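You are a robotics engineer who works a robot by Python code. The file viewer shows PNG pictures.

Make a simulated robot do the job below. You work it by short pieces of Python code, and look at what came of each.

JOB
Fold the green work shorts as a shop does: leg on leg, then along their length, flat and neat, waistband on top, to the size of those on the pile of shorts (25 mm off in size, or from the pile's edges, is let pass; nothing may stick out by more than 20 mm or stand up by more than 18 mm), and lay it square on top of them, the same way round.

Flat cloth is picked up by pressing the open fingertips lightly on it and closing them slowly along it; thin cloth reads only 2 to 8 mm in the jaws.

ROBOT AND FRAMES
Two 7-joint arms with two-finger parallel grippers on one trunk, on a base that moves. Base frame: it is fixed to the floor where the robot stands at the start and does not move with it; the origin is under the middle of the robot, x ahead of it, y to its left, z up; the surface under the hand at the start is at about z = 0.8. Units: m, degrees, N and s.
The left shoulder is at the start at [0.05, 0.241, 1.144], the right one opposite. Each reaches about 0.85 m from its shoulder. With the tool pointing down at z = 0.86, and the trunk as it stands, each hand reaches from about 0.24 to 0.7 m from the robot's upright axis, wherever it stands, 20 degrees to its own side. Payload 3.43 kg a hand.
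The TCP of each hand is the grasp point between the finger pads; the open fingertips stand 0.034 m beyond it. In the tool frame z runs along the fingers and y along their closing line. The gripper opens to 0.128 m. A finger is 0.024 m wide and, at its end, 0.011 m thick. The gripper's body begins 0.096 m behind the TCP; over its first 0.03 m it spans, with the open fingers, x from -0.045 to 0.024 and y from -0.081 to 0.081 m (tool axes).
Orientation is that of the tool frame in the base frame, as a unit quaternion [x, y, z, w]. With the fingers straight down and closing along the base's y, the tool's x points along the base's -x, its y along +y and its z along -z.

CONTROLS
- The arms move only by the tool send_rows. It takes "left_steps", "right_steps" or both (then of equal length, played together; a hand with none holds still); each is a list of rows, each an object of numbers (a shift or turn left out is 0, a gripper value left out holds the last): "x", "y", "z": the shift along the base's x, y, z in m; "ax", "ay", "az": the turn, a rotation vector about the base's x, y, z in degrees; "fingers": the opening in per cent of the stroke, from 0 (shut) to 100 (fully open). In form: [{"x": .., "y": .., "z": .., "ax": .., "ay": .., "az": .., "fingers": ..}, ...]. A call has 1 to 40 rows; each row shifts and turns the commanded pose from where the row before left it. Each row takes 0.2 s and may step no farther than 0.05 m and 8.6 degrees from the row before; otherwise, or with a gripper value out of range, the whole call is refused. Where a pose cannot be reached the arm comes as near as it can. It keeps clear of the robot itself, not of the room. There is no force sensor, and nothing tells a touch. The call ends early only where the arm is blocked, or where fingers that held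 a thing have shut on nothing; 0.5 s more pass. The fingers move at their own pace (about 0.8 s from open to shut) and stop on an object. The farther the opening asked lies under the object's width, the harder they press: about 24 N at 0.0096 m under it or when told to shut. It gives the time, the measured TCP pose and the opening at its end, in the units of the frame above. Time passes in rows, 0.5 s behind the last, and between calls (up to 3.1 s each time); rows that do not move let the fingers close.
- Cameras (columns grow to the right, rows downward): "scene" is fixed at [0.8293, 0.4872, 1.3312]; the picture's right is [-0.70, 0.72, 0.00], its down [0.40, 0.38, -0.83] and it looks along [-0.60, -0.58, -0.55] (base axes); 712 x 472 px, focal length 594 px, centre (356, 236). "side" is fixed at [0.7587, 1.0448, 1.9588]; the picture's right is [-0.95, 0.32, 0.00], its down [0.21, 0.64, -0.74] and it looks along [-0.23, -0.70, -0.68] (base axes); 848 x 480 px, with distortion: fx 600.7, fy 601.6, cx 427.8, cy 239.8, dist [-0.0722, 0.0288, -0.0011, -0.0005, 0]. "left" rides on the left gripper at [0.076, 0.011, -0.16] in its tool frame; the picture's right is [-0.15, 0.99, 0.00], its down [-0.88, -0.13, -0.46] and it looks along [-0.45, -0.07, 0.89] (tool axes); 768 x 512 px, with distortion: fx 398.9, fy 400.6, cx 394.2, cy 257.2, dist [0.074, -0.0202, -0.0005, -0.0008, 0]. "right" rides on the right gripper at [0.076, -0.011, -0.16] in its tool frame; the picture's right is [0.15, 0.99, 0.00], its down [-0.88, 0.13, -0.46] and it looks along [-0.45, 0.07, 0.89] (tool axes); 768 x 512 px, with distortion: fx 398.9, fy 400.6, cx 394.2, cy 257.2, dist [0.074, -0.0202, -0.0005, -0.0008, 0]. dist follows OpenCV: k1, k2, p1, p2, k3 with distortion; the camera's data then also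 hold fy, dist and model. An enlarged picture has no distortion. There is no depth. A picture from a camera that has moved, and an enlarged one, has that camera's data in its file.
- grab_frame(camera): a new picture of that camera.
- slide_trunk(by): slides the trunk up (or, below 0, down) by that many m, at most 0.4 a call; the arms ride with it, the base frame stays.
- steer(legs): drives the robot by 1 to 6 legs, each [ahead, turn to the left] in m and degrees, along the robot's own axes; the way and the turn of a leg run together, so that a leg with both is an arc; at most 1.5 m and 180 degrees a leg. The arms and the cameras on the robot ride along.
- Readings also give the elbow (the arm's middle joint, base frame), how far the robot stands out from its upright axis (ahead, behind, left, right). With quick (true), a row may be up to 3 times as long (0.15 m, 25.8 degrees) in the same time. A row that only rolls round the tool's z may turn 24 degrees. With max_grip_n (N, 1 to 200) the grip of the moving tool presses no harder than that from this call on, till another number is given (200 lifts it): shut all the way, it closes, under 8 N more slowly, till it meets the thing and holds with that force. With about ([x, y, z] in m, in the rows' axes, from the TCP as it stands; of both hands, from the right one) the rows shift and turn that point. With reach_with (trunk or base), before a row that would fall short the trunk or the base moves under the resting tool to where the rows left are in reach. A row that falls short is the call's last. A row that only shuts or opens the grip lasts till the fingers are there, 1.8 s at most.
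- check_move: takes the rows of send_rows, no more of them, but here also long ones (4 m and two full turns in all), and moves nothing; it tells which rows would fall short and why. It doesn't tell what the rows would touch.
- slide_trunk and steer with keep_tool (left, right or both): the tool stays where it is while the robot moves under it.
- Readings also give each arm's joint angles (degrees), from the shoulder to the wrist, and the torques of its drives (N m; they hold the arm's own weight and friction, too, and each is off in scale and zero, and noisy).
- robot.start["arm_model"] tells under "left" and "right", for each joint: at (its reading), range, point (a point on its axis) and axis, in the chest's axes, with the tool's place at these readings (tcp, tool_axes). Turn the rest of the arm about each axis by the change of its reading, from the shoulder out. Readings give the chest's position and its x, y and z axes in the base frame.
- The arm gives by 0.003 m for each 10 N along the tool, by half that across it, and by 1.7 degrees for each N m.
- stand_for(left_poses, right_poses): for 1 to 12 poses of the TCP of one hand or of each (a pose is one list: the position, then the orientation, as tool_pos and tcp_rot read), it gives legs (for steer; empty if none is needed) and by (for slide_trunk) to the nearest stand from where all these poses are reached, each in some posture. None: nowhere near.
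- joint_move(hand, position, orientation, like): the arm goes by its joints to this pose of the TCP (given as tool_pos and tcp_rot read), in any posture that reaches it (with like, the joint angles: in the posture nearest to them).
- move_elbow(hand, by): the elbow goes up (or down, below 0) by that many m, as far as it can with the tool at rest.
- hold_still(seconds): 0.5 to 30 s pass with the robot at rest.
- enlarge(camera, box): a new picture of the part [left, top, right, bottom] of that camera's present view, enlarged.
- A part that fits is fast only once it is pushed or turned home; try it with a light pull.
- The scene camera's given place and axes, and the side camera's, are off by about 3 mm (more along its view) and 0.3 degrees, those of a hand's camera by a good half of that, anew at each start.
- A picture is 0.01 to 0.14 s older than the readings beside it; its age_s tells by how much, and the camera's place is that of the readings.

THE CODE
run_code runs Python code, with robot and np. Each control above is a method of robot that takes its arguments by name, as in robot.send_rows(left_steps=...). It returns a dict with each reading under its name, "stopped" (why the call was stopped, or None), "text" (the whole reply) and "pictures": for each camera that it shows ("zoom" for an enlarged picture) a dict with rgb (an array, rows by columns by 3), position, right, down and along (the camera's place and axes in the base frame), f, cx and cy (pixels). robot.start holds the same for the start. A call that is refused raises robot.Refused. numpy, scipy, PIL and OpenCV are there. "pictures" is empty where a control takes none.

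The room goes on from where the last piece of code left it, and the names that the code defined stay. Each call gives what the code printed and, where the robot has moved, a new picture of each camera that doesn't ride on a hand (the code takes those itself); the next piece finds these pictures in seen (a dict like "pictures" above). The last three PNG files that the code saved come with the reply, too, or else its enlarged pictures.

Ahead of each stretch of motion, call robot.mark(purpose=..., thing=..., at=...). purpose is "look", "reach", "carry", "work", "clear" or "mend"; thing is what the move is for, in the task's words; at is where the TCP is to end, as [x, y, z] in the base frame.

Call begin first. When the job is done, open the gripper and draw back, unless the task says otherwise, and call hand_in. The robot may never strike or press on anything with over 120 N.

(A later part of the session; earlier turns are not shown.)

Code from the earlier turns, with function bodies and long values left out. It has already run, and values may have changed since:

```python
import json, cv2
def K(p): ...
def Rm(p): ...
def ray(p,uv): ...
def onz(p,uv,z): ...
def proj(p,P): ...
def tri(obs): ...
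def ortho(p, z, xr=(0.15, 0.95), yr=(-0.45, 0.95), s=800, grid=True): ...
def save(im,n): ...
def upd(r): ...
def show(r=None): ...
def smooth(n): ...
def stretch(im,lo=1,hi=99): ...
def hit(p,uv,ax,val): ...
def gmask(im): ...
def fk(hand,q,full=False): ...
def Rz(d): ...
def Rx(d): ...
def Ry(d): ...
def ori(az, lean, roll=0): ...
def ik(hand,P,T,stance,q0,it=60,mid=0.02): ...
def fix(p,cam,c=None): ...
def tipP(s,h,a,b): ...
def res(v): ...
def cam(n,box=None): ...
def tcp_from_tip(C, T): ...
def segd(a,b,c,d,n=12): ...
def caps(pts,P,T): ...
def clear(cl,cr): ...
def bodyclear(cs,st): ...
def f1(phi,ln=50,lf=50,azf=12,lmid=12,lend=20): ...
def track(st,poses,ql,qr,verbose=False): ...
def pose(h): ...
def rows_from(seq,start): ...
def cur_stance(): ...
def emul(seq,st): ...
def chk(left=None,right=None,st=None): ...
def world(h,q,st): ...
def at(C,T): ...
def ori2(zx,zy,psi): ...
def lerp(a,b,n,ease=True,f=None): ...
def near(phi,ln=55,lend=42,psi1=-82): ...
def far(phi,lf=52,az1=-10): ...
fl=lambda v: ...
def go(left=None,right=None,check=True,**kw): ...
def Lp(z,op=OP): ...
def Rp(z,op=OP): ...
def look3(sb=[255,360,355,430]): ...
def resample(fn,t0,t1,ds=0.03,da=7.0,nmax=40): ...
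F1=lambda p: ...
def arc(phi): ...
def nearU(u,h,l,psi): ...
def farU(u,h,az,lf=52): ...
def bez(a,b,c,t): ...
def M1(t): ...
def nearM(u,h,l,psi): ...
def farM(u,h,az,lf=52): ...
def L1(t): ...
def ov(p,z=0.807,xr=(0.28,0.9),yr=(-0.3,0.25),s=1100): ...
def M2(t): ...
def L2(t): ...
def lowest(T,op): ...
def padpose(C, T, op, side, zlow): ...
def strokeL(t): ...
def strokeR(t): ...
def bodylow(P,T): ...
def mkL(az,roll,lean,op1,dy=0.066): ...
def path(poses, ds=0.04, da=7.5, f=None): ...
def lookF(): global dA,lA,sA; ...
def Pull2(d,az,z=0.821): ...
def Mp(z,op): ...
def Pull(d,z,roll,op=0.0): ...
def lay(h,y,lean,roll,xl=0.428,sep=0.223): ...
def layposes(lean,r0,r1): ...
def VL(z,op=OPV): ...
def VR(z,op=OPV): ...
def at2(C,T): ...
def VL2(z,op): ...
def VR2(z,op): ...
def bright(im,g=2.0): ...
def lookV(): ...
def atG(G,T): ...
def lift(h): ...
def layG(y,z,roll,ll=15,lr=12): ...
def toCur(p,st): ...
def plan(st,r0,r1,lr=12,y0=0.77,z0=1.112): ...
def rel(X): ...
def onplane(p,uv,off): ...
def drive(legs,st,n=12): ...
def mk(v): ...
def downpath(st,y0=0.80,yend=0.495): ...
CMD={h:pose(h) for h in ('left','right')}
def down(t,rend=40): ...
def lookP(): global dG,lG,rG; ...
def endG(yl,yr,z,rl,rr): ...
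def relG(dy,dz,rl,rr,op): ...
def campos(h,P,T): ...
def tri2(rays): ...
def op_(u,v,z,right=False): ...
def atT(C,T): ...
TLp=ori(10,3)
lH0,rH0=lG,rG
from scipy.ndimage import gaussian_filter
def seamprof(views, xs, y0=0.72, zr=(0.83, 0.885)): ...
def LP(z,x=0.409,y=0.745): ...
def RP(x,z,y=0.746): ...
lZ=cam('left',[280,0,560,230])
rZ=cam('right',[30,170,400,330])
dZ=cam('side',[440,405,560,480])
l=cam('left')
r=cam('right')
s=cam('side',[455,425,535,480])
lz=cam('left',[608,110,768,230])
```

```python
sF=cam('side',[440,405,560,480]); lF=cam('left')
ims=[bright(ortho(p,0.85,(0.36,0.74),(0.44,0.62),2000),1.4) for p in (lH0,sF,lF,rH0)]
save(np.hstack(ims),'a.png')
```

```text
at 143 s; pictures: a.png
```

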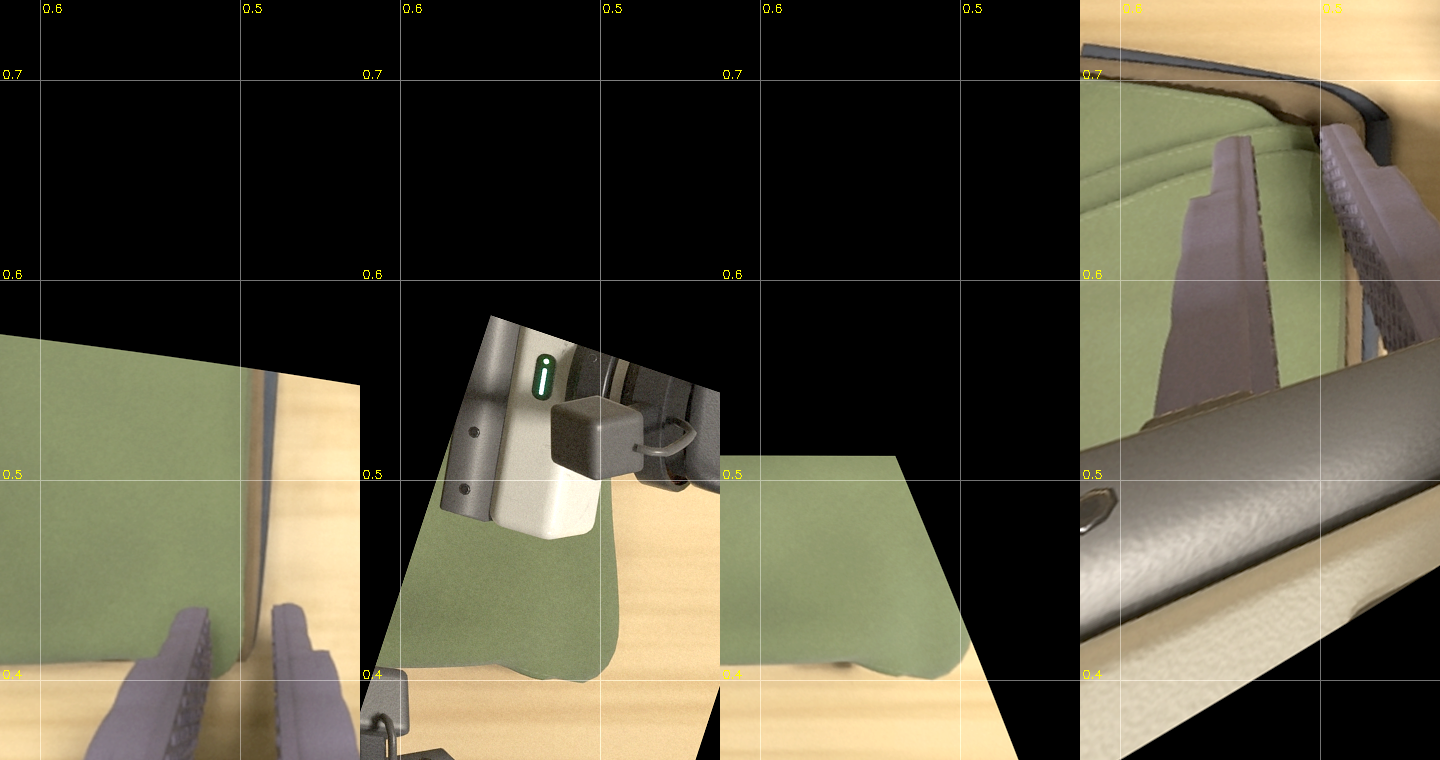

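```python
L1=atT([0.414,0.575,0.905],TLp)+(0.014,)
R1=at([0.645,0.600,0.915],ori(42,24))+(0.0,)
fL=path([CMD['left'],L1],f=lambda t:0.014); fR=path([CMD['right'],R1],f=lambda t:0.0)
Ls,Rs=resample(lambda t:(fL(t),fR(t)),0,1,0.03,7.5)
print(len(Ls)); print(chk(Ls,Rs))
```

```text
8
every row is in reach
at 143 s; pictures: scene, side
```

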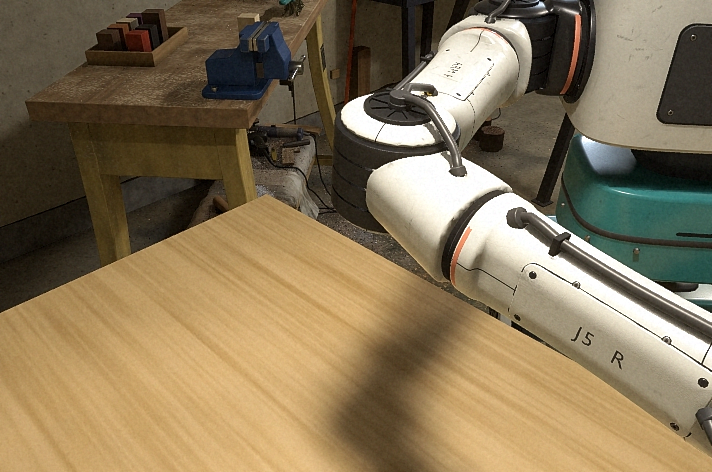

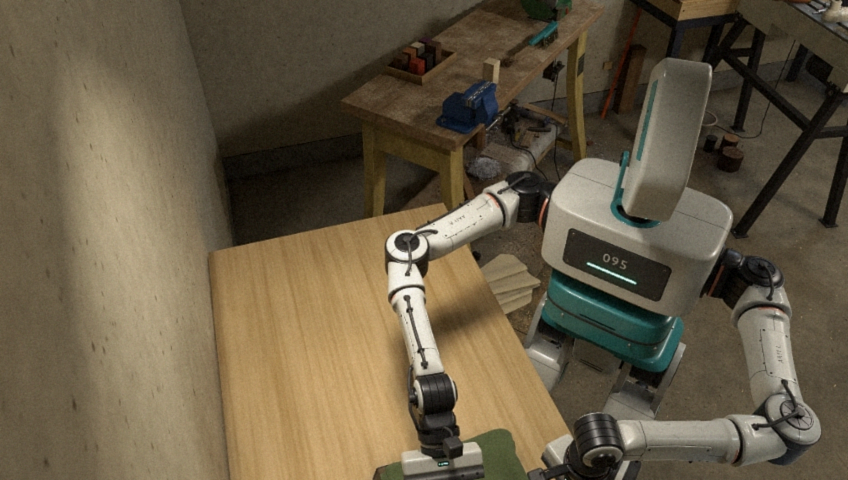

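```python
robot.mark(purpose='reach',thing='green work shorts (raised corner of the fold)',at=[float(v) for v in L1[0]])
go(left=Ls,right=Rs)
lJ1=cam('left'); rJ1=cam('right')
save(bright(lJ1['rgb'],1.3),'a.png'); save(bright(rJ1['rgb'],1.3),'b.png')
```

```text
left err mm [-0.3 -0.6  1. ] deg [ 0.01 -0.34 -0.36] tip [0.402  0.5724 0.9054] w 0.0137 q [89.8, 11.2, -84.1, 88.2, -92.8, 93.6, 48.4] tau [13.11, 0.31, 6.61, 0.67, 0.11, -0.19, 0.04]
right err mm [-0.1 -0.3  0.9] deg [ 0.31  0.01 -0.  ] tip [0.6449 0.5999 0.9159] w 0.0 q [99.4, 23.9, -101.6, 72.3, 83.2, -67.9, -132.7] tau [15.79, -0.4, 6.45, -2.63, -0.18, 0.28, -0.03]
t 145.4
at 145 s; pictures: scene, side, a.png, b.png
```

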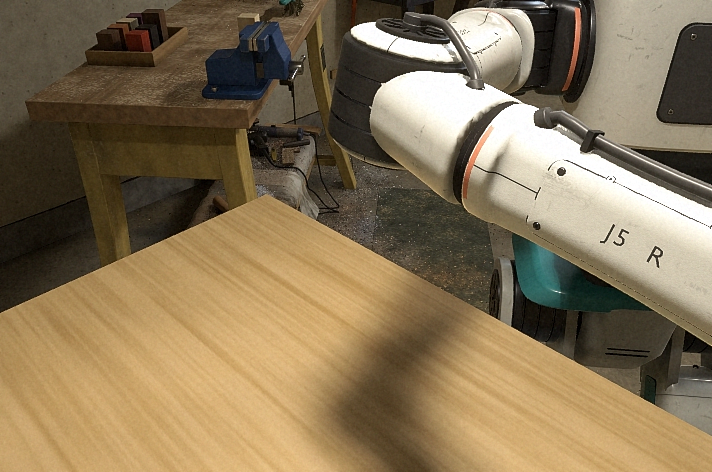

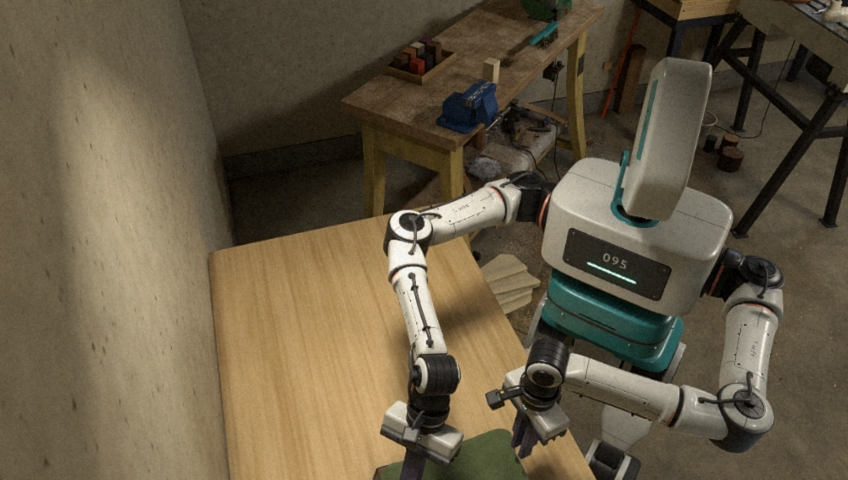

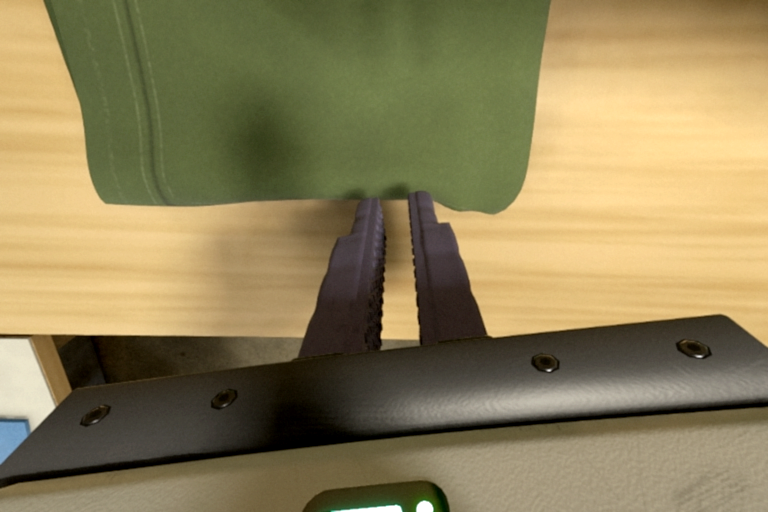

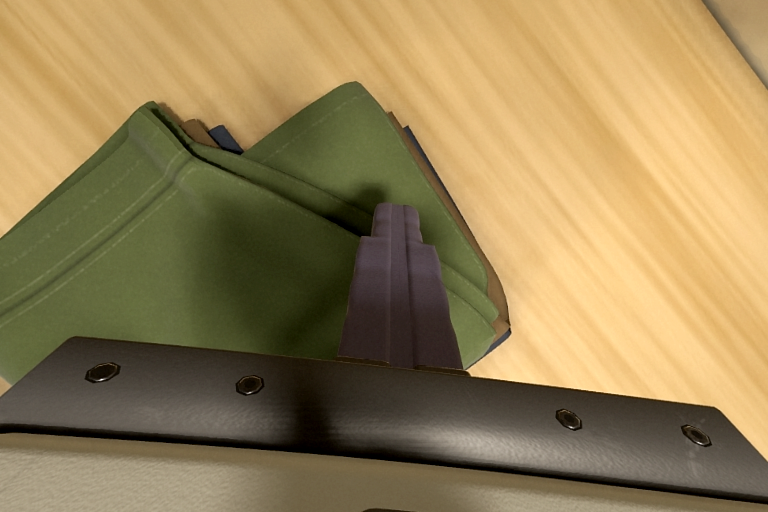

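```python
z1=cam('right',[90,80,270,200]); z2=cam('right',[400,250,560,380]); z3=cam('left',[410,120,560,230])
save(bright(z1['rgb'],1.5),'a.png'); save(bright(z2['rgb'],1.5),'b.png')
save(np.hstack([bright(ortho(p,0.85,(0.54,0.66),(0.68,0.80),5000),1.5) for p in (r,z1)]),'c.png')
print(r['position'],z1['position'])
```

```text
[0.5827 0.6428 1.1132] [0.6419 0.6096 1.1279]
at 145 s; pictures: a.png, b.png, c.png
```

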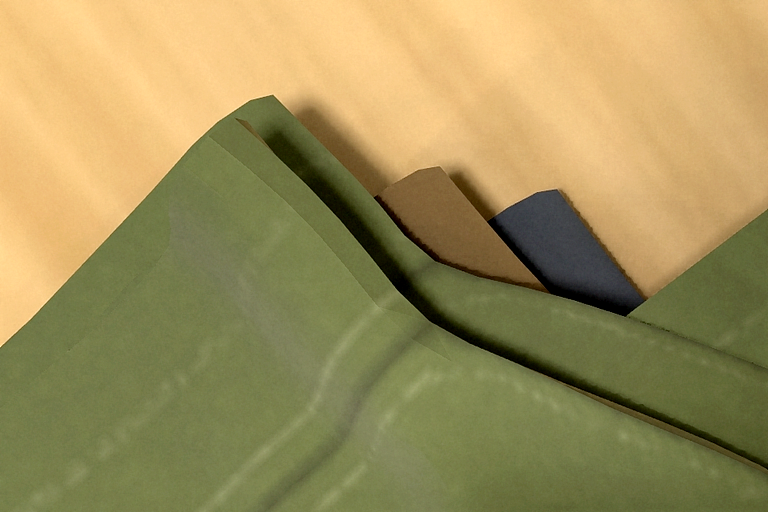

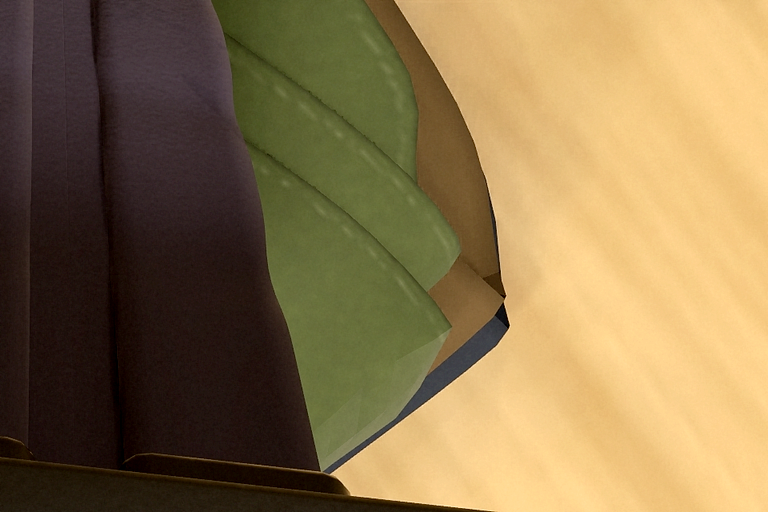

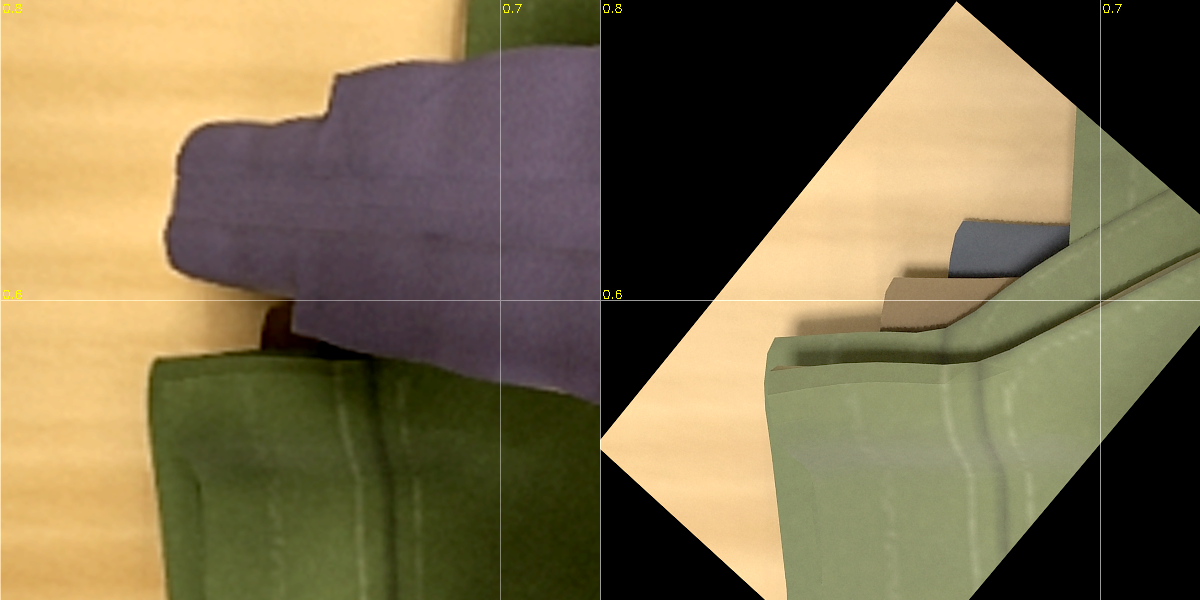

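```python
sJ=cam('side',[455,410,555,480])
save(bright(z3['rgb'],1.5),'a.png')
save(np.hstack([bright(ortho(p,0.85,(0.38,0.48),(0.47,0.58),4000),1.5) for p in (lz,z3,sJ)]),'b.png')
save(bright(sJ['rgb'],1.5),'c.png')
print(lz['position'],z3['position'])
```

```text
[0.4746 0.7252 1.1088] [0.4795 0.5773 1.1021]
at 145 s; pictures: a.png, b.png, c.png
```

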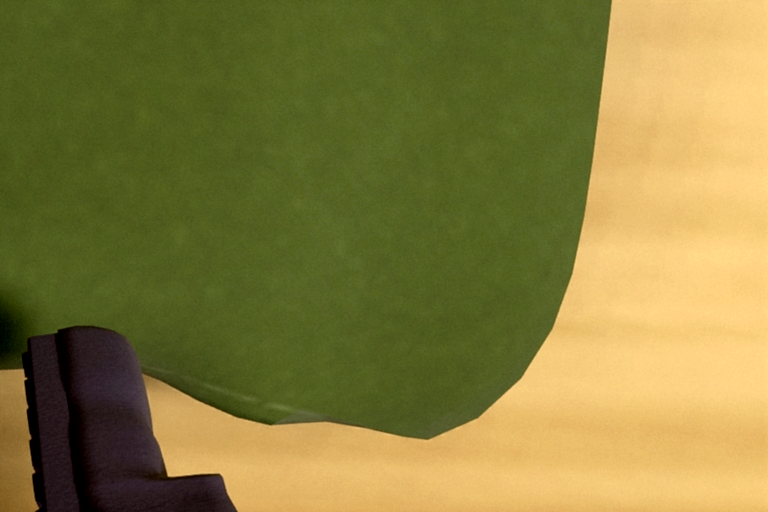

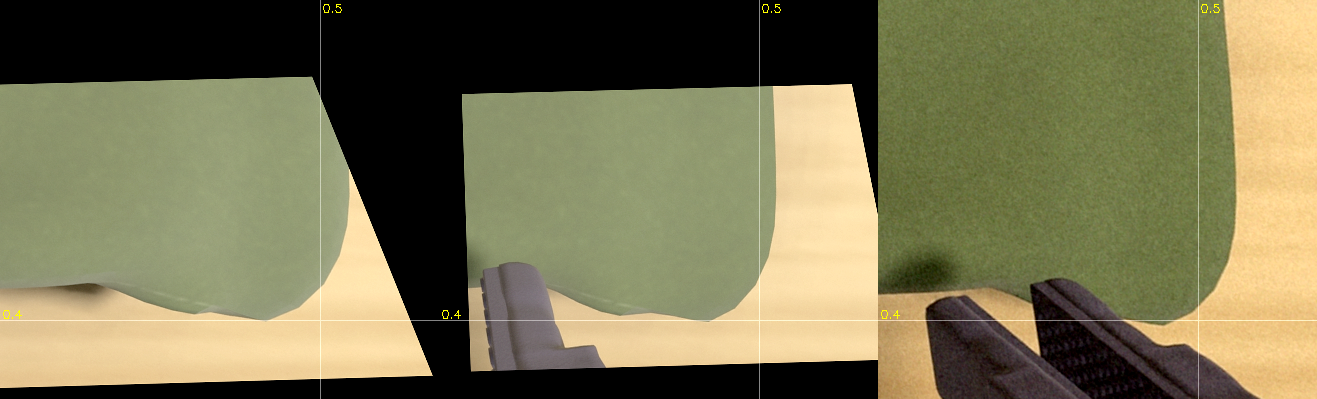

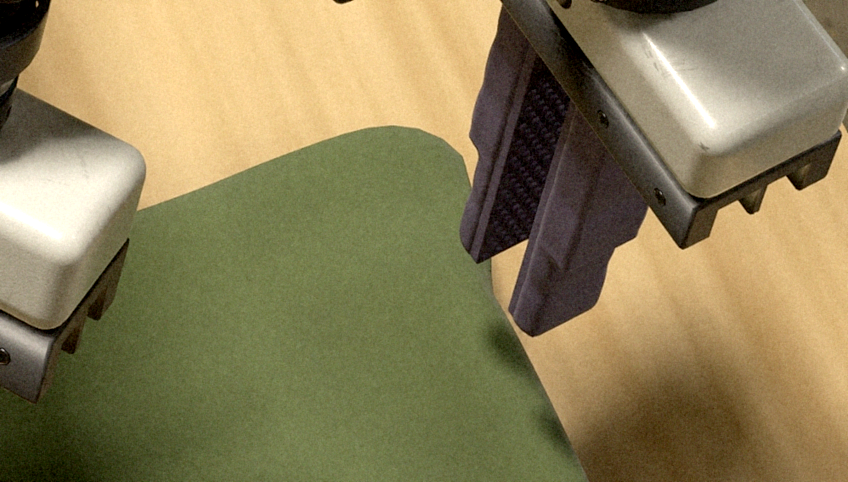

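```python
Lh=atT([0.421,0.519,0.885],TLp)+(0.014,); Lp=atT([0.421,0.519,0.862],TLp)+(0.014,)
R2=at([0.640,0.520,0.905],ori(15,22))+(0.0,)
fL=path([CMD['left'],atT([0.421,0.519,0.905],TLp),Lh,Lp],f=lambda t:0.014); fR=path([CMD['right'],R2],f=lambda t:0.0)
Ls,Rs=resample(lambda t:(fL(t),fR(t)),0,1,0.018,6)
ext=[atT([0.421,0.519,z],TLp)+(0.014,) for z in (0.854,0.848,0.844,0.842,0.842,0.842,0.842)]
Ls=list(Ls)+ext; Rs=list(Rs)+[Rs[-1]]*len(ext)
print(len(Ls),chk(Ls,Rs))
robot.mark(purpose='work',thing='green work shorts (press the fold corner flat)',at=[float(v) for v in ext[-1][0]])
go(left=Ls,right=Rs)
lJ2=cam('left'); rJ2=cam('right'); sJ2=cam('side',[440,400,560,480])
save(bright(lJ2['rgb'],1.3),'a.png'); save(bright(rJ2['rgb'],1.3),'b.png'); save(bright(sJ2['rgb'],1.4),'c.png')
```

```text
15 every row is in reach
left err mm [ 0.6 -0.6  2.8] deg [ 0.09  0.02 -0.24] tip [0.4097 0.5164 0.8442] w 0.014 q [84.5, 3.5, -89.2, 86.2, -97.9, 88.5, 54.3] tau [10.93, -0.55, 4.5, 0.87, -0.16, -0.28, 0.08]
right err mm [0.1 0.4 0.7] deg [-0.03  0.13  0.11] tip [0.64   0.5204 0.9057] w 0.0 q [102.4, 30.4, -105.7, 84.7, 79.9, -76.9, -100.9] tau [14.36, -0.39, 6.57, -2.38, -0.22, -0.03, -0.04]
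t 148.5
at 149 s; pictures: scene, side, a.png, b.png, c.png
```

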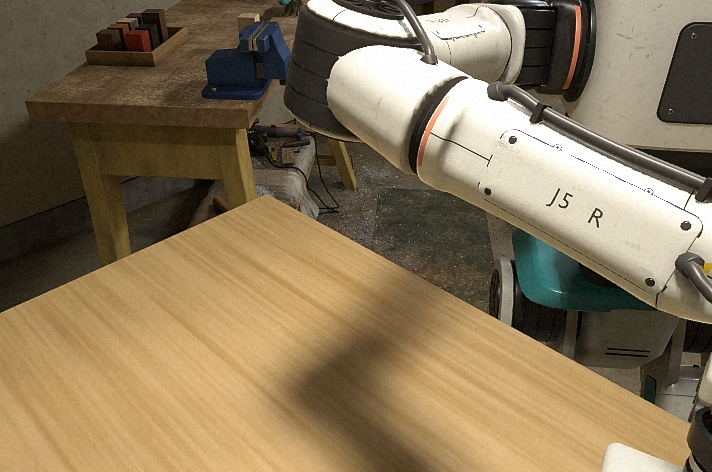

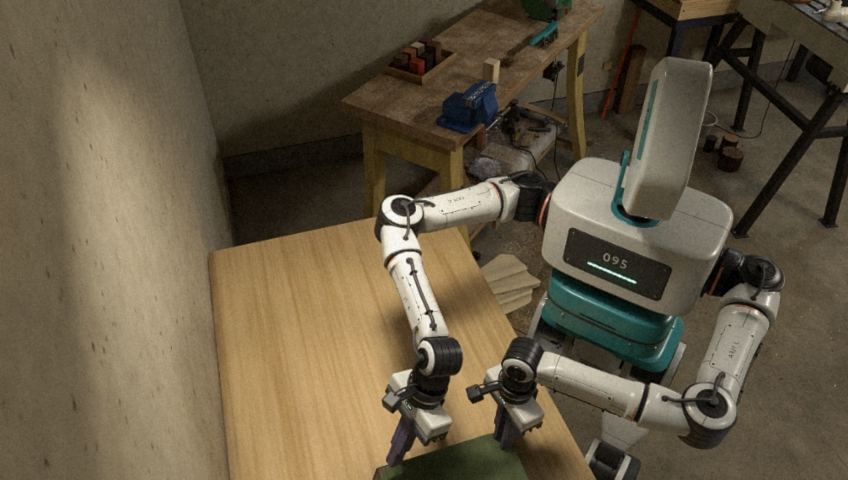

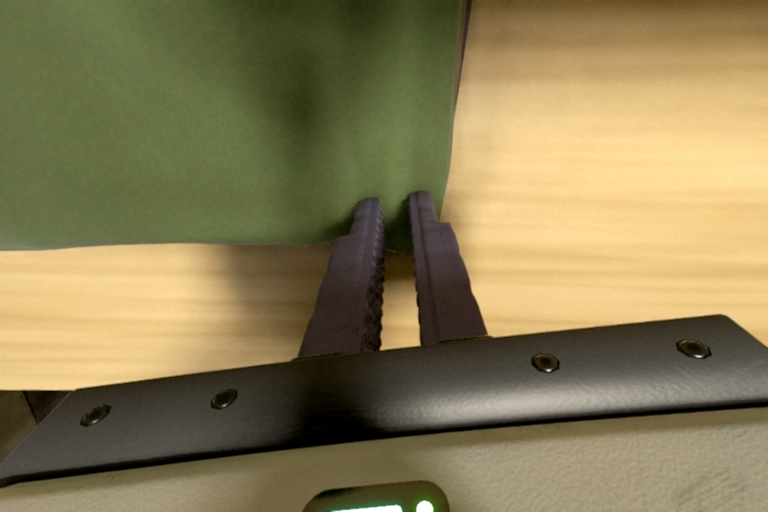

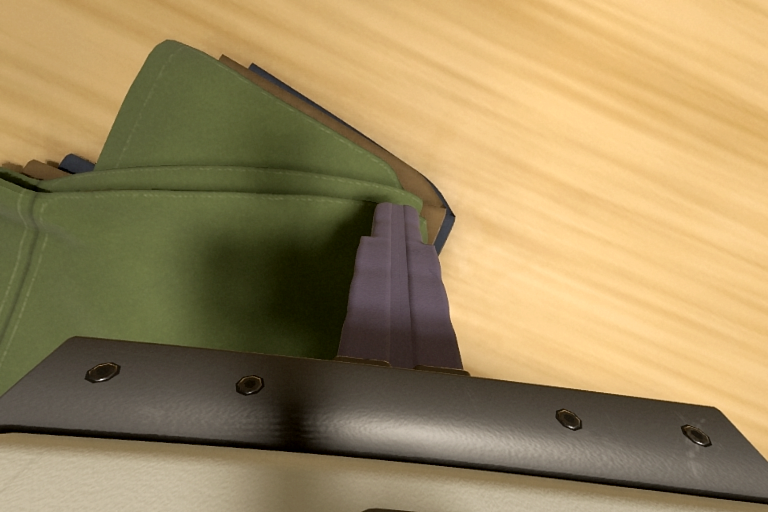

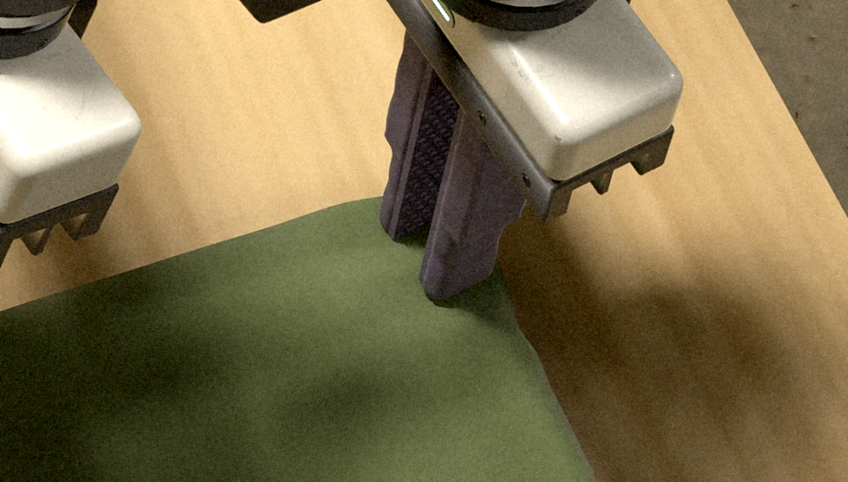

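```python
z4=cam('right',[330,140,480,260])
save(bright(z4['rgb'],1.5),'a.png')
save(np.hstack([bright(ortho(p,0.85,(0.62,0.72),(0.47,0.58),4000),1.5) for p in (z2,z4,rH0)]),'b.png')
print(z2['position'],z4['position'],rH0['position'])
```

```text
[0.6419 0.6096 1.1279] [0.6497 0.5337 1.1175] [0.6998 0.4068 1.1176]
at 149 s; pictures: a.png, b.png
```

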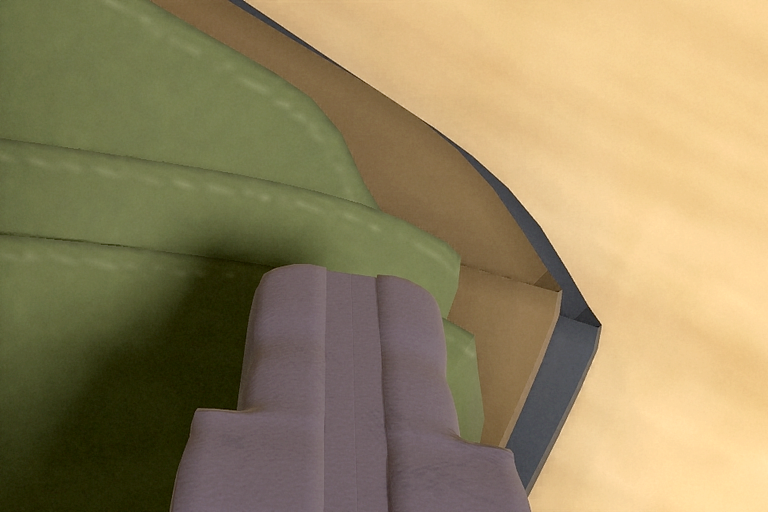

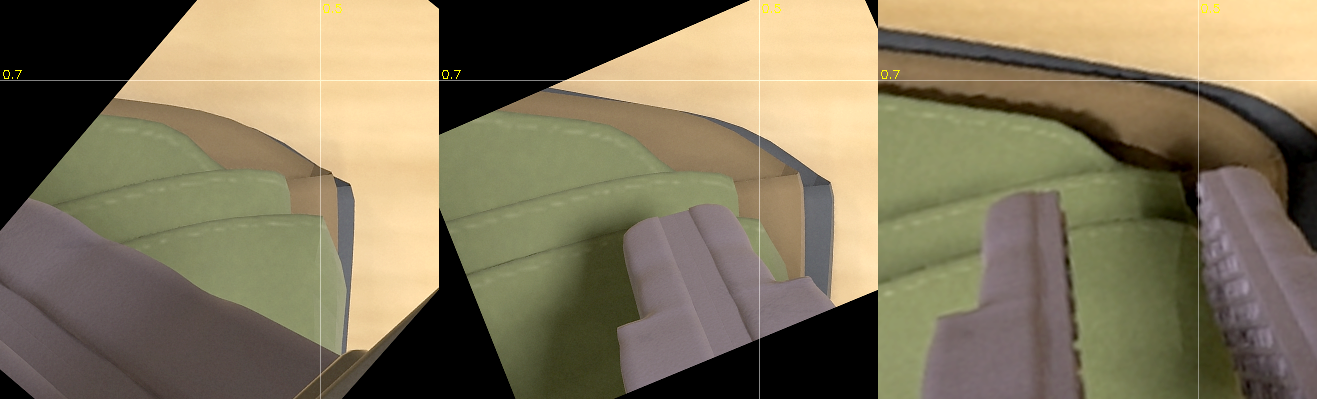

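```python
hold=[atT([0.421,0.519,z],TLp)+(0.014,) for z in [0.840]*10]
Lu=atT([0.405,0.500,0.925],ori(10,6))
fL=path([hold[-1],atT([0.421,0.519,0.90],TLp),Lu],f=lambda t:0.014+0.03*t*t)
R3=at([0.600,0.480,0.950],ori(12,18))
fR=path([CMD['right'],R3],f=lambda t:0.045*t)
Ls,Rs=resample(lambda t:(fL(t),fR(t)),0,1,0.025,6)
print(len(Ls))
robot.mark(purpose='work',thing='green work shorts (press the fold corner flat)',at=[float(v) for v in hold[-1][0]])
go(left=hold)
robot.mark(purpose='clear',thing='green work shorts',at=[float(v) for v in Lu[0]])
go(left=Ls,right=Rs)
lJ3=cam('left'); rJ3=cam('right'); sJ3=cam('side',[440,400,560,480])
save(bright(lJ3['rgb'],1.3),'a.png'); save(bright(rJ3['rgb'],1.3),'b.png'); save(bright(sJ3['rgb'],1.4),'c.png')
```

```text
6
left err mm [ 0.4 -0.6  2.8] deg [ 0.09  0.02 -0.24] tip [0.4095 0.5164 0.8422] w 0.014 q [84.4, 3.5, -89.3, 86.2, -98.1, 88.4, 54.3] tau [11.13, -0.59, 4.79, 0.94, -0.16, -0.28, 0.08]
t 150.6
left err mm [ 0.4 -0.2  1. ] deg [0.15 0.03 0.23] tip [0.3936 0.4978 0.9247] w 0.0437 q [91.9, 4.3, -83.0, 94.1, -93.0, 94.4, 61.7] tau [12.46, -0.34, 6.73, 0.57, 0.13, -0.01, 0.1]
right err mm [ 0.  -0.2  0.4] deg [ 0.3  -0.14  0.13] tip [0.6001 0.48   0.9504] w 0.0448 q [108.9, 36.4, -103.8, 95.1, 86.8, -84.0, -96.0] tau [13.4, -1.12, 7.16, -3.03, -0.17, -0.15, -0.04]
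t 152.3
at 152 s; pictures: scene, side, a.png, b.png, c.png
```

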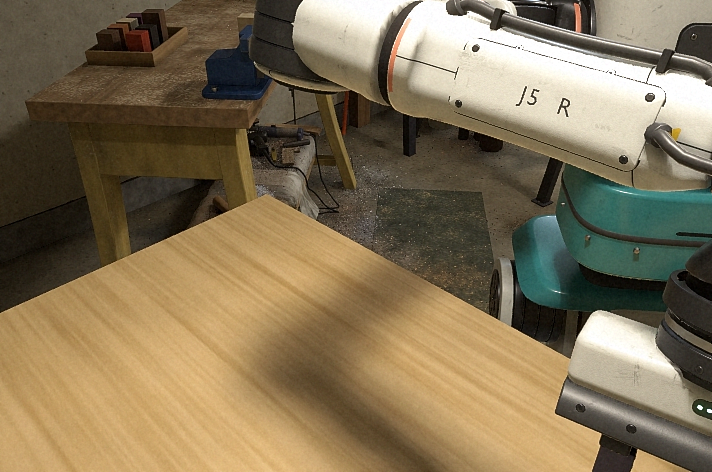

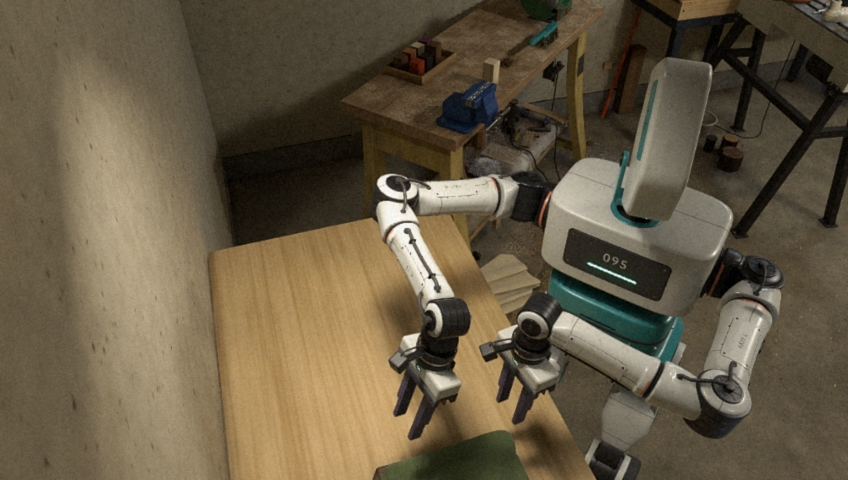

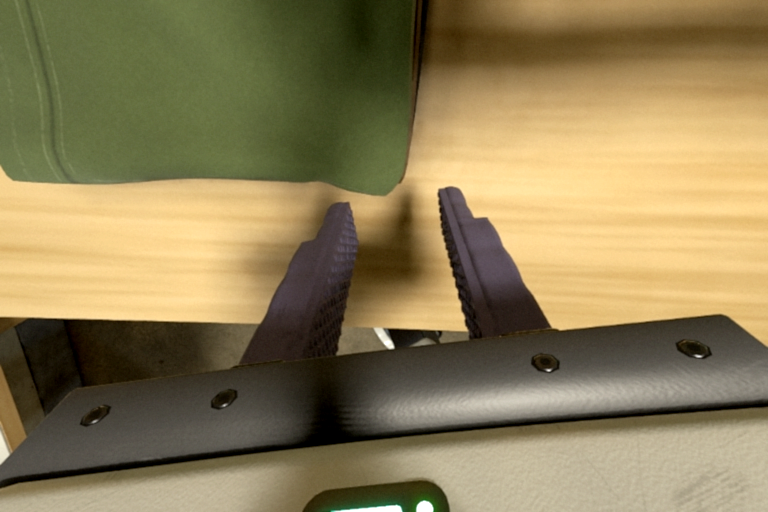

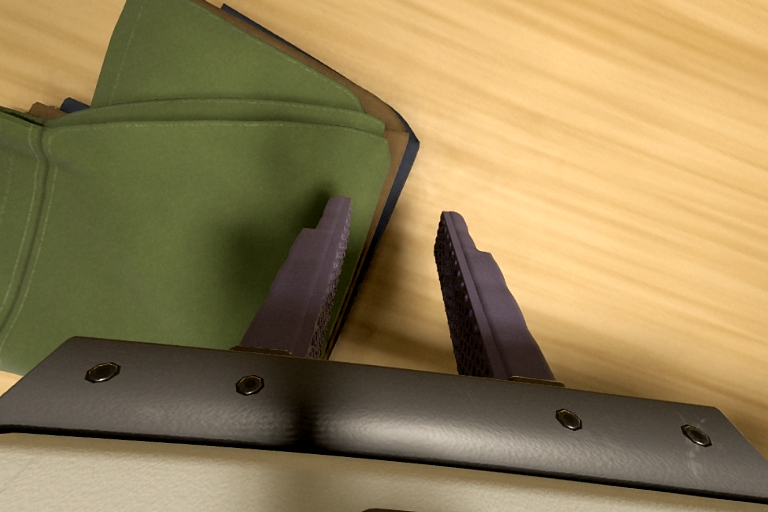

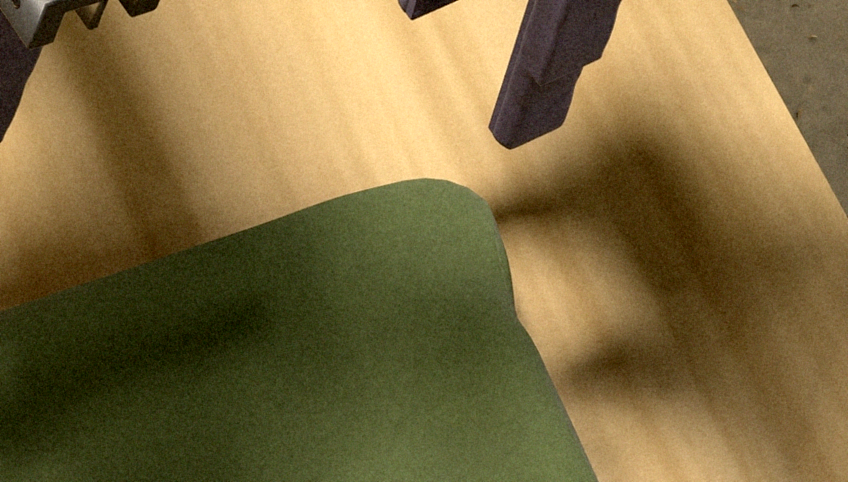

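```python
def tex(p,xr,yr,z,s=2000):
    W=int((yr[1]-yr[0])*s);H=int((xr[1]-xr[0])*s)
    yy,xx=np.meshgrid(yr[1]-(np.arange(W))/s, xr[1]-(np.arange(H))/s)
    uv=proj(p,np.stack([xx.ravel(),yy.ravel(),np.full(xx.size,z)],1)).astype(np.float32)
    g=p.get('_g')
    if g is None:
        rgb=p['rgb'].astype(np.float32); g=np.log(rgb.sum(2)+10); m=((rgb[...,1]>rgb[...,0]*1.08)&(rgb[...,1]>rgb[...,2]*1.2)).astype(np.float32)
        m=cv2.erode(m,np.ones((5,5))); p['_g']=g; p['_m']=m
    a=cv2.remap(p['_g'],uv[:,0].reshape(H,W),uv[:,1].reshape(H,W),cv2.INTER_LINEAR); m=cv2.remap(p['_m'],uv[:,0].reshape(H,W),uv[:,1].reshape(H,W),cv2.INTER_NEAREST)
    n=lambda sg: gaussian_filter(a*m,sg)/(gaussian_filter(m,sg)+1e-4)
    return (n(1.2)-n(4))*m,m
def sweep(pa,pb,xr,yr,zs=np.arange(0.825,0.885,0.001),win=10):
    C=[]
    for z in zs:
        a,ma=tex(pa,xr,yr,z); b,mb=tex(pb,xr,yr,z); m=ma*mb; a=np.clip(a,-.03,.03)*m; b=np.clip(b,-.03,.03)*m
        c=gaussian_filter(a*b,win)/np.sqrt(gaussian_filter(a*a,win)*gaussian_filter(b*b,win)+1e-14); c[gaussian_filter(m,win)<0.4]=0; C.append(c)
    C=np.array(C); return zs[C.argmax(0)],C.max(0)
def table(Z,Cc,xr,yr,step=0.01,s=2000,thr=0.3):
    ys=np.arange(yr[1]-step/2,yr[0],-step); print('   y:  '+' '.join('%5.3f'%y for y in ys))
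    for x in np.arange(xr[1]-step/2,xr[0],-step):
        i=int((xr[1]-x)*s); print('%.3f  '%x+' '.join(('%5.0f'%(Z[i,int((yr[1]-y)*s)]*1000) if Cc[i,int((yr[1]-y)*s)]>thr else '    .') for y in ys))
xr,yr=(0.39,0.47),(0.48,0.58)
Z,Cc=sweep(lz,z3,xr,yr); table(Z,Cc,xr,yr); print(np.percentile(Cc[Cc>0],[10,50,90]))
save(np.hstack([bright(ortho(p,0.85,(0.38,0.52),(0.47,0.58),4000),1.5) for p in (sF,sJ3)]),'b.png')
```

```text
y:  0.575 0.565 0.555 0.545 0.535 0.525 0.515 0.505 0.495 0.485
0.465      .     .     .     .     .     .     .     .     .     .
0.455      .     .     .     .     .     .     .     .     .     .
0.445      .     .     .     .     .     .     .     .     .     .
0.435      .     .     .     .     .     .     .     .     .     .
0.425      .     .     .     .     .     .     .     .     .     .
0.415      .     .     .     .     .     .     .     .     .     .
0.405      .     .     .     .     .     .     .     .     .     .
0.395      .     .     .     .     .     .     .     .     .     .
Traceback (most recent call last):
  File "code101", line 23, in <module>
    Z,Cc=sweep(lz,z3,xr,yr); table(Z,Cc,xr,yr); print(np.percentile(Cc[Cc>0],[10,50,90]))
                                                      ~~~~~~~~~~~~~^^^^^^^^^^^^^^^^^^^^^
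IndexError: index -1 is out of bounds for axis 0 with size 0
at 152 s; pictures: none, as the robot has not moved
```

```python
print(lz['rgb'][100,300],z3['rgb'][100,300],lz['_m'].mean(),z3['_m'].mean())
a,ma=tex(lz,xr,yr,0.85); b,mb=tex(z3,xr,yr,0.85); print(ma.mean(),mb.mean(),a.std(),b.std())
save(np.hstack([bright(ortho(p,0.85,(0.38,0.52),(0.47,0.58),4000),1.5) for p in (sF,sJ3)]),'b.png')
```

```text
[70 76 46] [75 82 52] 0.023173014 0.117370605
0.017224487 0.10034449 0.0014797514 0.005376222
at 152 s; pictures: b.png
```

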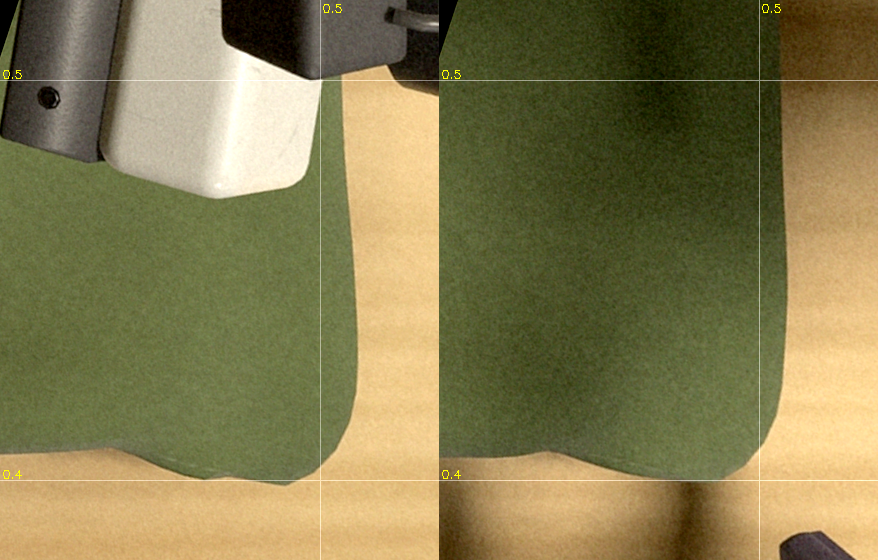

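```python
def prep(p):
    rgb=cv2.GaussianBlur(p['rgb'].astype(np.float32),(0,0),1.5); p['_g']=np.log(p['rgb'].astype(np.float32).sum(2)+10)
    m=((rgb[...,1]>rgb[...,0]*0.98)&(rgb[...,1]>rgb[...,2]*1.2)).astype(np.float32); p['_m']=cv2.erode(m,np.ones((7,7))); return p
prep(lz);prep(z3)
Z,Cc=sweep(lz,z3,xr,yr); table(Z,Cc,xr,yr); print(np.percentile(Cc[Cc>0],[10,50,90]))
a,_=tex(lz,xr,yr,0.855,4000); b,_=tex(z3,xr,yr,0.855,4000)
a,_=tex(lz,xr,yr,0.855); b,_=tex(z3,xr,yr,0.855)
im=np.clip(128+np.hstack([a,b])*6000,0,255).astype(np.uint8); save(cv2.resize(np.dstack([im]*3),None,fx=3,fy=3),'a.png')
```

```text
y:  0.575 0.565 0.555 0.545 0.535 0.525 0.515 0.505 0.495 0.485
0.465      .     .     .     .     .     .     .     .     .     .
0.455      .   849   852   855   855   854   856   855   825     .
0.445      .   853   855   855   856   855   856   856     .     .
0.435      .   857   858   858   857   856   856   857     .     .
0.425      .   859   860   859   857   856   857   856     .     .
0.415      .     .     .   857   857   856   856   856     .     .
0.405      .     .     .   841   857   856   854   850     .     .
0.395      .     .     .     .     .     .     .     .     .     .
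[0.1874 0.5407 0.7613]
at 152 s; pictures: a.png
```

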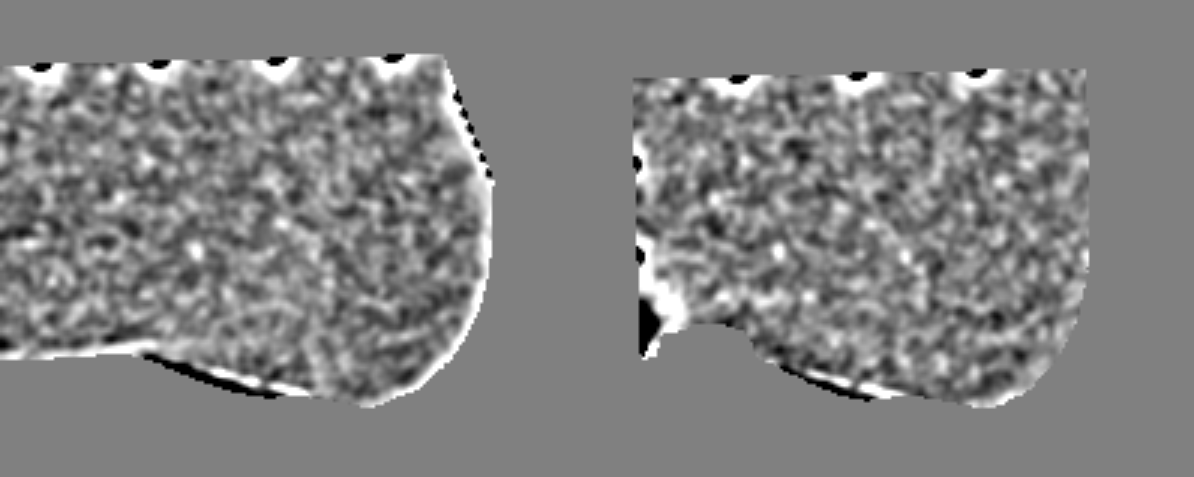

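```python
def prep(p,e=7):
    rgb=cv2.GaussianBlur(p['rgb'].astype(np.float32),(0,0),1.5); p['_g']=np.log(p['rgb'].astype(np.float32).sum(2)+10)
    m=((rgb[...,1]>rgb[...,0]*0.98)&(rgb[...,1]>rgb[...,2]*1.2)).astype(np.float32); m[:3]=0;m[-3:]=0;m[:,:3]=0;m[:,-3:]=0; p['_m']=cv2.erode(m,np.ones((e,e))); return p
for p in (l,lJ1,lJ3,rJ1,rJ2,rJ3,r): prep(p,3)
xr,yr=(0.40,0.53),(0.49,0.78)
print('l-lJ1 (before the corner press)');Z,Cc=sweep(l,lJ1,xr,yr,win=12); table(Z,Cc,xr,yr,thr=0.25)
xr2,yr2=(0.50,0.72),(0.49,0.78)
print('rJ1-rJ3');Z,Cc=sweep(rJ1,rJ3,xr2,yr2,win=12); table(Z,Cc,xr2,yr2,thr=0.25)
```

```text
l-lJ1 (before the corner press)
   y:  0.775 0.765 0.755 0.745 0.735 0.725 0.715 0.705 0.695 0.685 0.675 0.665 0.655 0.645 0.635 0.625 0.615 0.605 0.595 0.585 0.575 0.565 0.555 0.545 0.535 0.525 0.515 0.505 0.495
0.525      .     .     .     .     .     .     .     .     .     .     .     .     .     .     .     .     .     .     .     .     .     .     .     .     .     .     .     .     .
0.515      .     .     .     .     .     .     .     .     .     .     .     .   829   828     .     .     .     .     .     .     .     .     .     .     .     .     .     .     .
0.505      .   841   842   842   842   842   842   843   845   846   846   847   847   850   848   885   884   845   845   844   844   845   845   846   848     .     .     .     .
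0.495    832   841   842   842   842   842   842   843   845   845   845   846   846   848   849   849   848   846   845   845   844   845   845   847   848   848     .     .     .
0.485      .   840   841   842   842   842   842   843   845   846   846   845   845   846   847     .   848   847   846   845   844   845   846   847   849   850     .     .     .
0.475      .   840   841   842   842   842   843   843   845   846   846   845   845   845   845   845   847   847   846   846   846   846   847   849   850   852     .     .     .
0.465      .   842   842   842   842   843   843   844   845   845   846   845   845   845   844   845   845   846   846   846   846   848   849   850   852   853     .     .     .
0.455      .   843   842   842   843   843   843   845   846   847   847   846   845   844   845   845   846   847   847   847   848   849   850   853   854   854   854     .   826
0.445      .   844   844   844   844   845   845   846   847   847   848   847     .     .   884   848   848   848   849   849   850   854   855   855   856   855   855     .     .
0.435      .   847   847   847   847   847   847   848   849   850   850   854   850   851   851   852   840   855   856   856   855   855   856   857   857   856   856     .   839
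0.425      .   848   848   849   850   850   850   850   851   852   854   855   856   857   857   858   858   857   856   856   856     .   859   859   857   856   856   856     .
0.415      .   848   849   849   850   850   850   851   852   854   855     .   857   856   857   858   859   858   858     .   846     .   861   859   856   856   856   855     .
0.405      .     .     .   848   848   848   849   850   852     .   840     .     .     .     .     .   841     .     .     .     .     .     .     .   856   856   855     .     .
rJ1-rJ3
   y:  0.775 0.765 0.755 0.745 0.735 0.725 0.715 0.705 0.695 0.685 0.675 0.665 0.655 0.645 0.635 0.625 0.615 0.605 0.595 0.585 0.575 0.565 0.555 0.545 0.535 0.525 0.515 0.505 0.495
0.715      .     .     .     .     .     .     .     .     .     .     .     .     .     .     .     .     .     .     .     .     .     .     .     .     .     .     .     .     .
0.705      .     .     .     .     .     .     .     .     .     .     .   825   835   825     .     .     .     .     .     .     .     .     .     .     .     .     .     .     .
0.695      .     .     .     .     .     .     .     .     .   835   838   840   839   839   838   838   838   838   838   839   840   825   825     .     .     .     .     .     .
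0.685      .     .     .     .     .     .     .     .   835   835   838   840   841   840   840   839   839   839   841   841   841   841   842   843   843     .     .     .     .
0.675      .     .     .     .     .     .     .   834   835   836   839   841   841   841   840   840   840     .     .     .     .   841   842   843   843   846   847     .     .
0.665      .     .     .     .     .     .     .   835   835   836   839   841   841   840     .   838     .     .     .     .     .     .   843   846   847   847   847   844     .
0.655      .     .     .     .     .     .     .   835   836   837   839   840   840   840   839   838     .     .     .     .     .     .     .     .   848   849   851   853     .
0.645      .     .     .     .     .     .     .   835   836   837   839   840   840   841   840   840     .     .     .     .     .     .     .     .     .   851   852   853   833
0.635      .     .     .     .     .     .     .   835   836   838   839   840   841   843   847   849   849     .     .     .     .     .     .     .     .     .     .     .     .
0.625      .     .     .     .     .     .     .   836   836   839   840   843   849   849   849   849   849     .     .     .     .     .     .     .     .     .     .     .     .
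0.615      .     .     .     .     .     .     .   836   838   844   850   851   851   851   850   849   849     .     .     .     .     .     .     .     .     .     .     .     .
0.605      .     .     .     .     .     .     .   854   853   852   852   852   851   850   849   848     .   845   846     .     .     .     .     .     .     .     .     .     .
0.595      .     .     .     .     .   845   851   852   852   852   851   848   847   845   845   845   845   845   846   846     .     .     .     .     .     .     .     .     .
0.585      .     .   841   852   855   854   853   852   851   848   845   845   844   845   845   844   845   845     .   847   846     .     .     .     .     .     .     .     .
0.575      .   831   843   852   854   854   853   851   851   847   845   844   845   845   845   845   845   846     .   845   845     .     .     .     .     .     .     .     .
0.565      .   829   841   843   844   844   843   845   850   846   845   845   844   845   845   845   845   845   845     .     .     .     .     .     .     .     .     .     .
0.555      .   826   838   842   842   842   842   843   844   846   846   845   844   845   844   844   845   845   845     .     .     .     .     .     .     .     .     .     .
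0.545      .     .     .   840   841   841   841   842   844   846   847   845   845   844   844   845   845   845   845     .     .     .     .     .     .     .     .     .     .
0.535      .     .     .   840   840   840   840   841   844   846   847   847   846   845   845   845   845   844   845     .     .     .     .     .     .     .     .     .     .
0.525      .     .     .   839   840   840   840   841   844   845   846   847   847   846   845   845   844   844     .     .     .     .     .     .     .     .     .     .     .
0.515      .     .     .   839   840   840   841   841   843   845   846   847   848   847   846   846   844     .     .     .     .     .     .     .     .     .     .     .     .
0.505      .     .     .   838   840   840   840   841   843   844   845   845   846   848   849   846     .     .     .     .     .     .     .     .     .     .     .     .     .
at 152 s; pictures: none, as the robot has not moved
```

```python
def camavg(n,box,k=6):
    ps=[cam(n,box) for _ in range(k)]; p=dict(ps[0]); p['rgb']=np.mean([q['rgb'].astype(np.float32) for q in ps],0).astype(np.float32); return p
sK=camavg('side',[445,400,586,480],8); lK=camavg('left',[180,20,440,200],3)
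prep(sK,5);prep(lK,5)
xr,yr=(0.39,0.51),(0.49,0.64)
Z,Cc=sweep(sK,lK,xr,yr,win=12); table(Z,Cc,xr,yr,thr=0.2); print(np.percentile(Cc[Cc>0],[10,50,90]))
```

```text
y:  0.635 0.625 0.615 0.605 0.595 0.585 0.575 0.565 0.555 0.545 0.535 0.525 0.515 0.505 0.495
0.505      .     .     .     .     .     .     .   829     .   843     .     .   849     .     .
0.495      .     .     .     .     .   860   859   859   852   852   855   857   858   860     .
0.485      .     .     .     .   868   851   851   852   853   853   854   857   858   860     .
0.475      .     .     .   883   868   852   852   871   853   855   842   858   858   860     .
0.465      .     .     .   883   852   852   853   853   854   856   858   858   859   860     .
0.455      .     .     .     .   852   853   854   855   857   858   859   860   860   833     .
0.445      .     .   885   859   853   856   856     .   860   860   860   860   860   860     .
0.435      .     .     .   861   862     .   861   862   861   861   861   860   860   861     .
0.425      .     .     .   864   864   865   865   864   862   862   861   860   860   861     .
0.415      .     .     .   864   864   865   865   853   861   862   859   859   859   860     .
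0.405      .     .     .     .     .     .     .     .     .   849   858   858   858     .     .
0.395      .     .     .     .     .     .     .     .     .     .     .     .     .     .     .
[0.173  0.3304 0.5512]
at 152 s; pictures: 453_zoom.png, 454_zoom.png, 455_zoom.png
```

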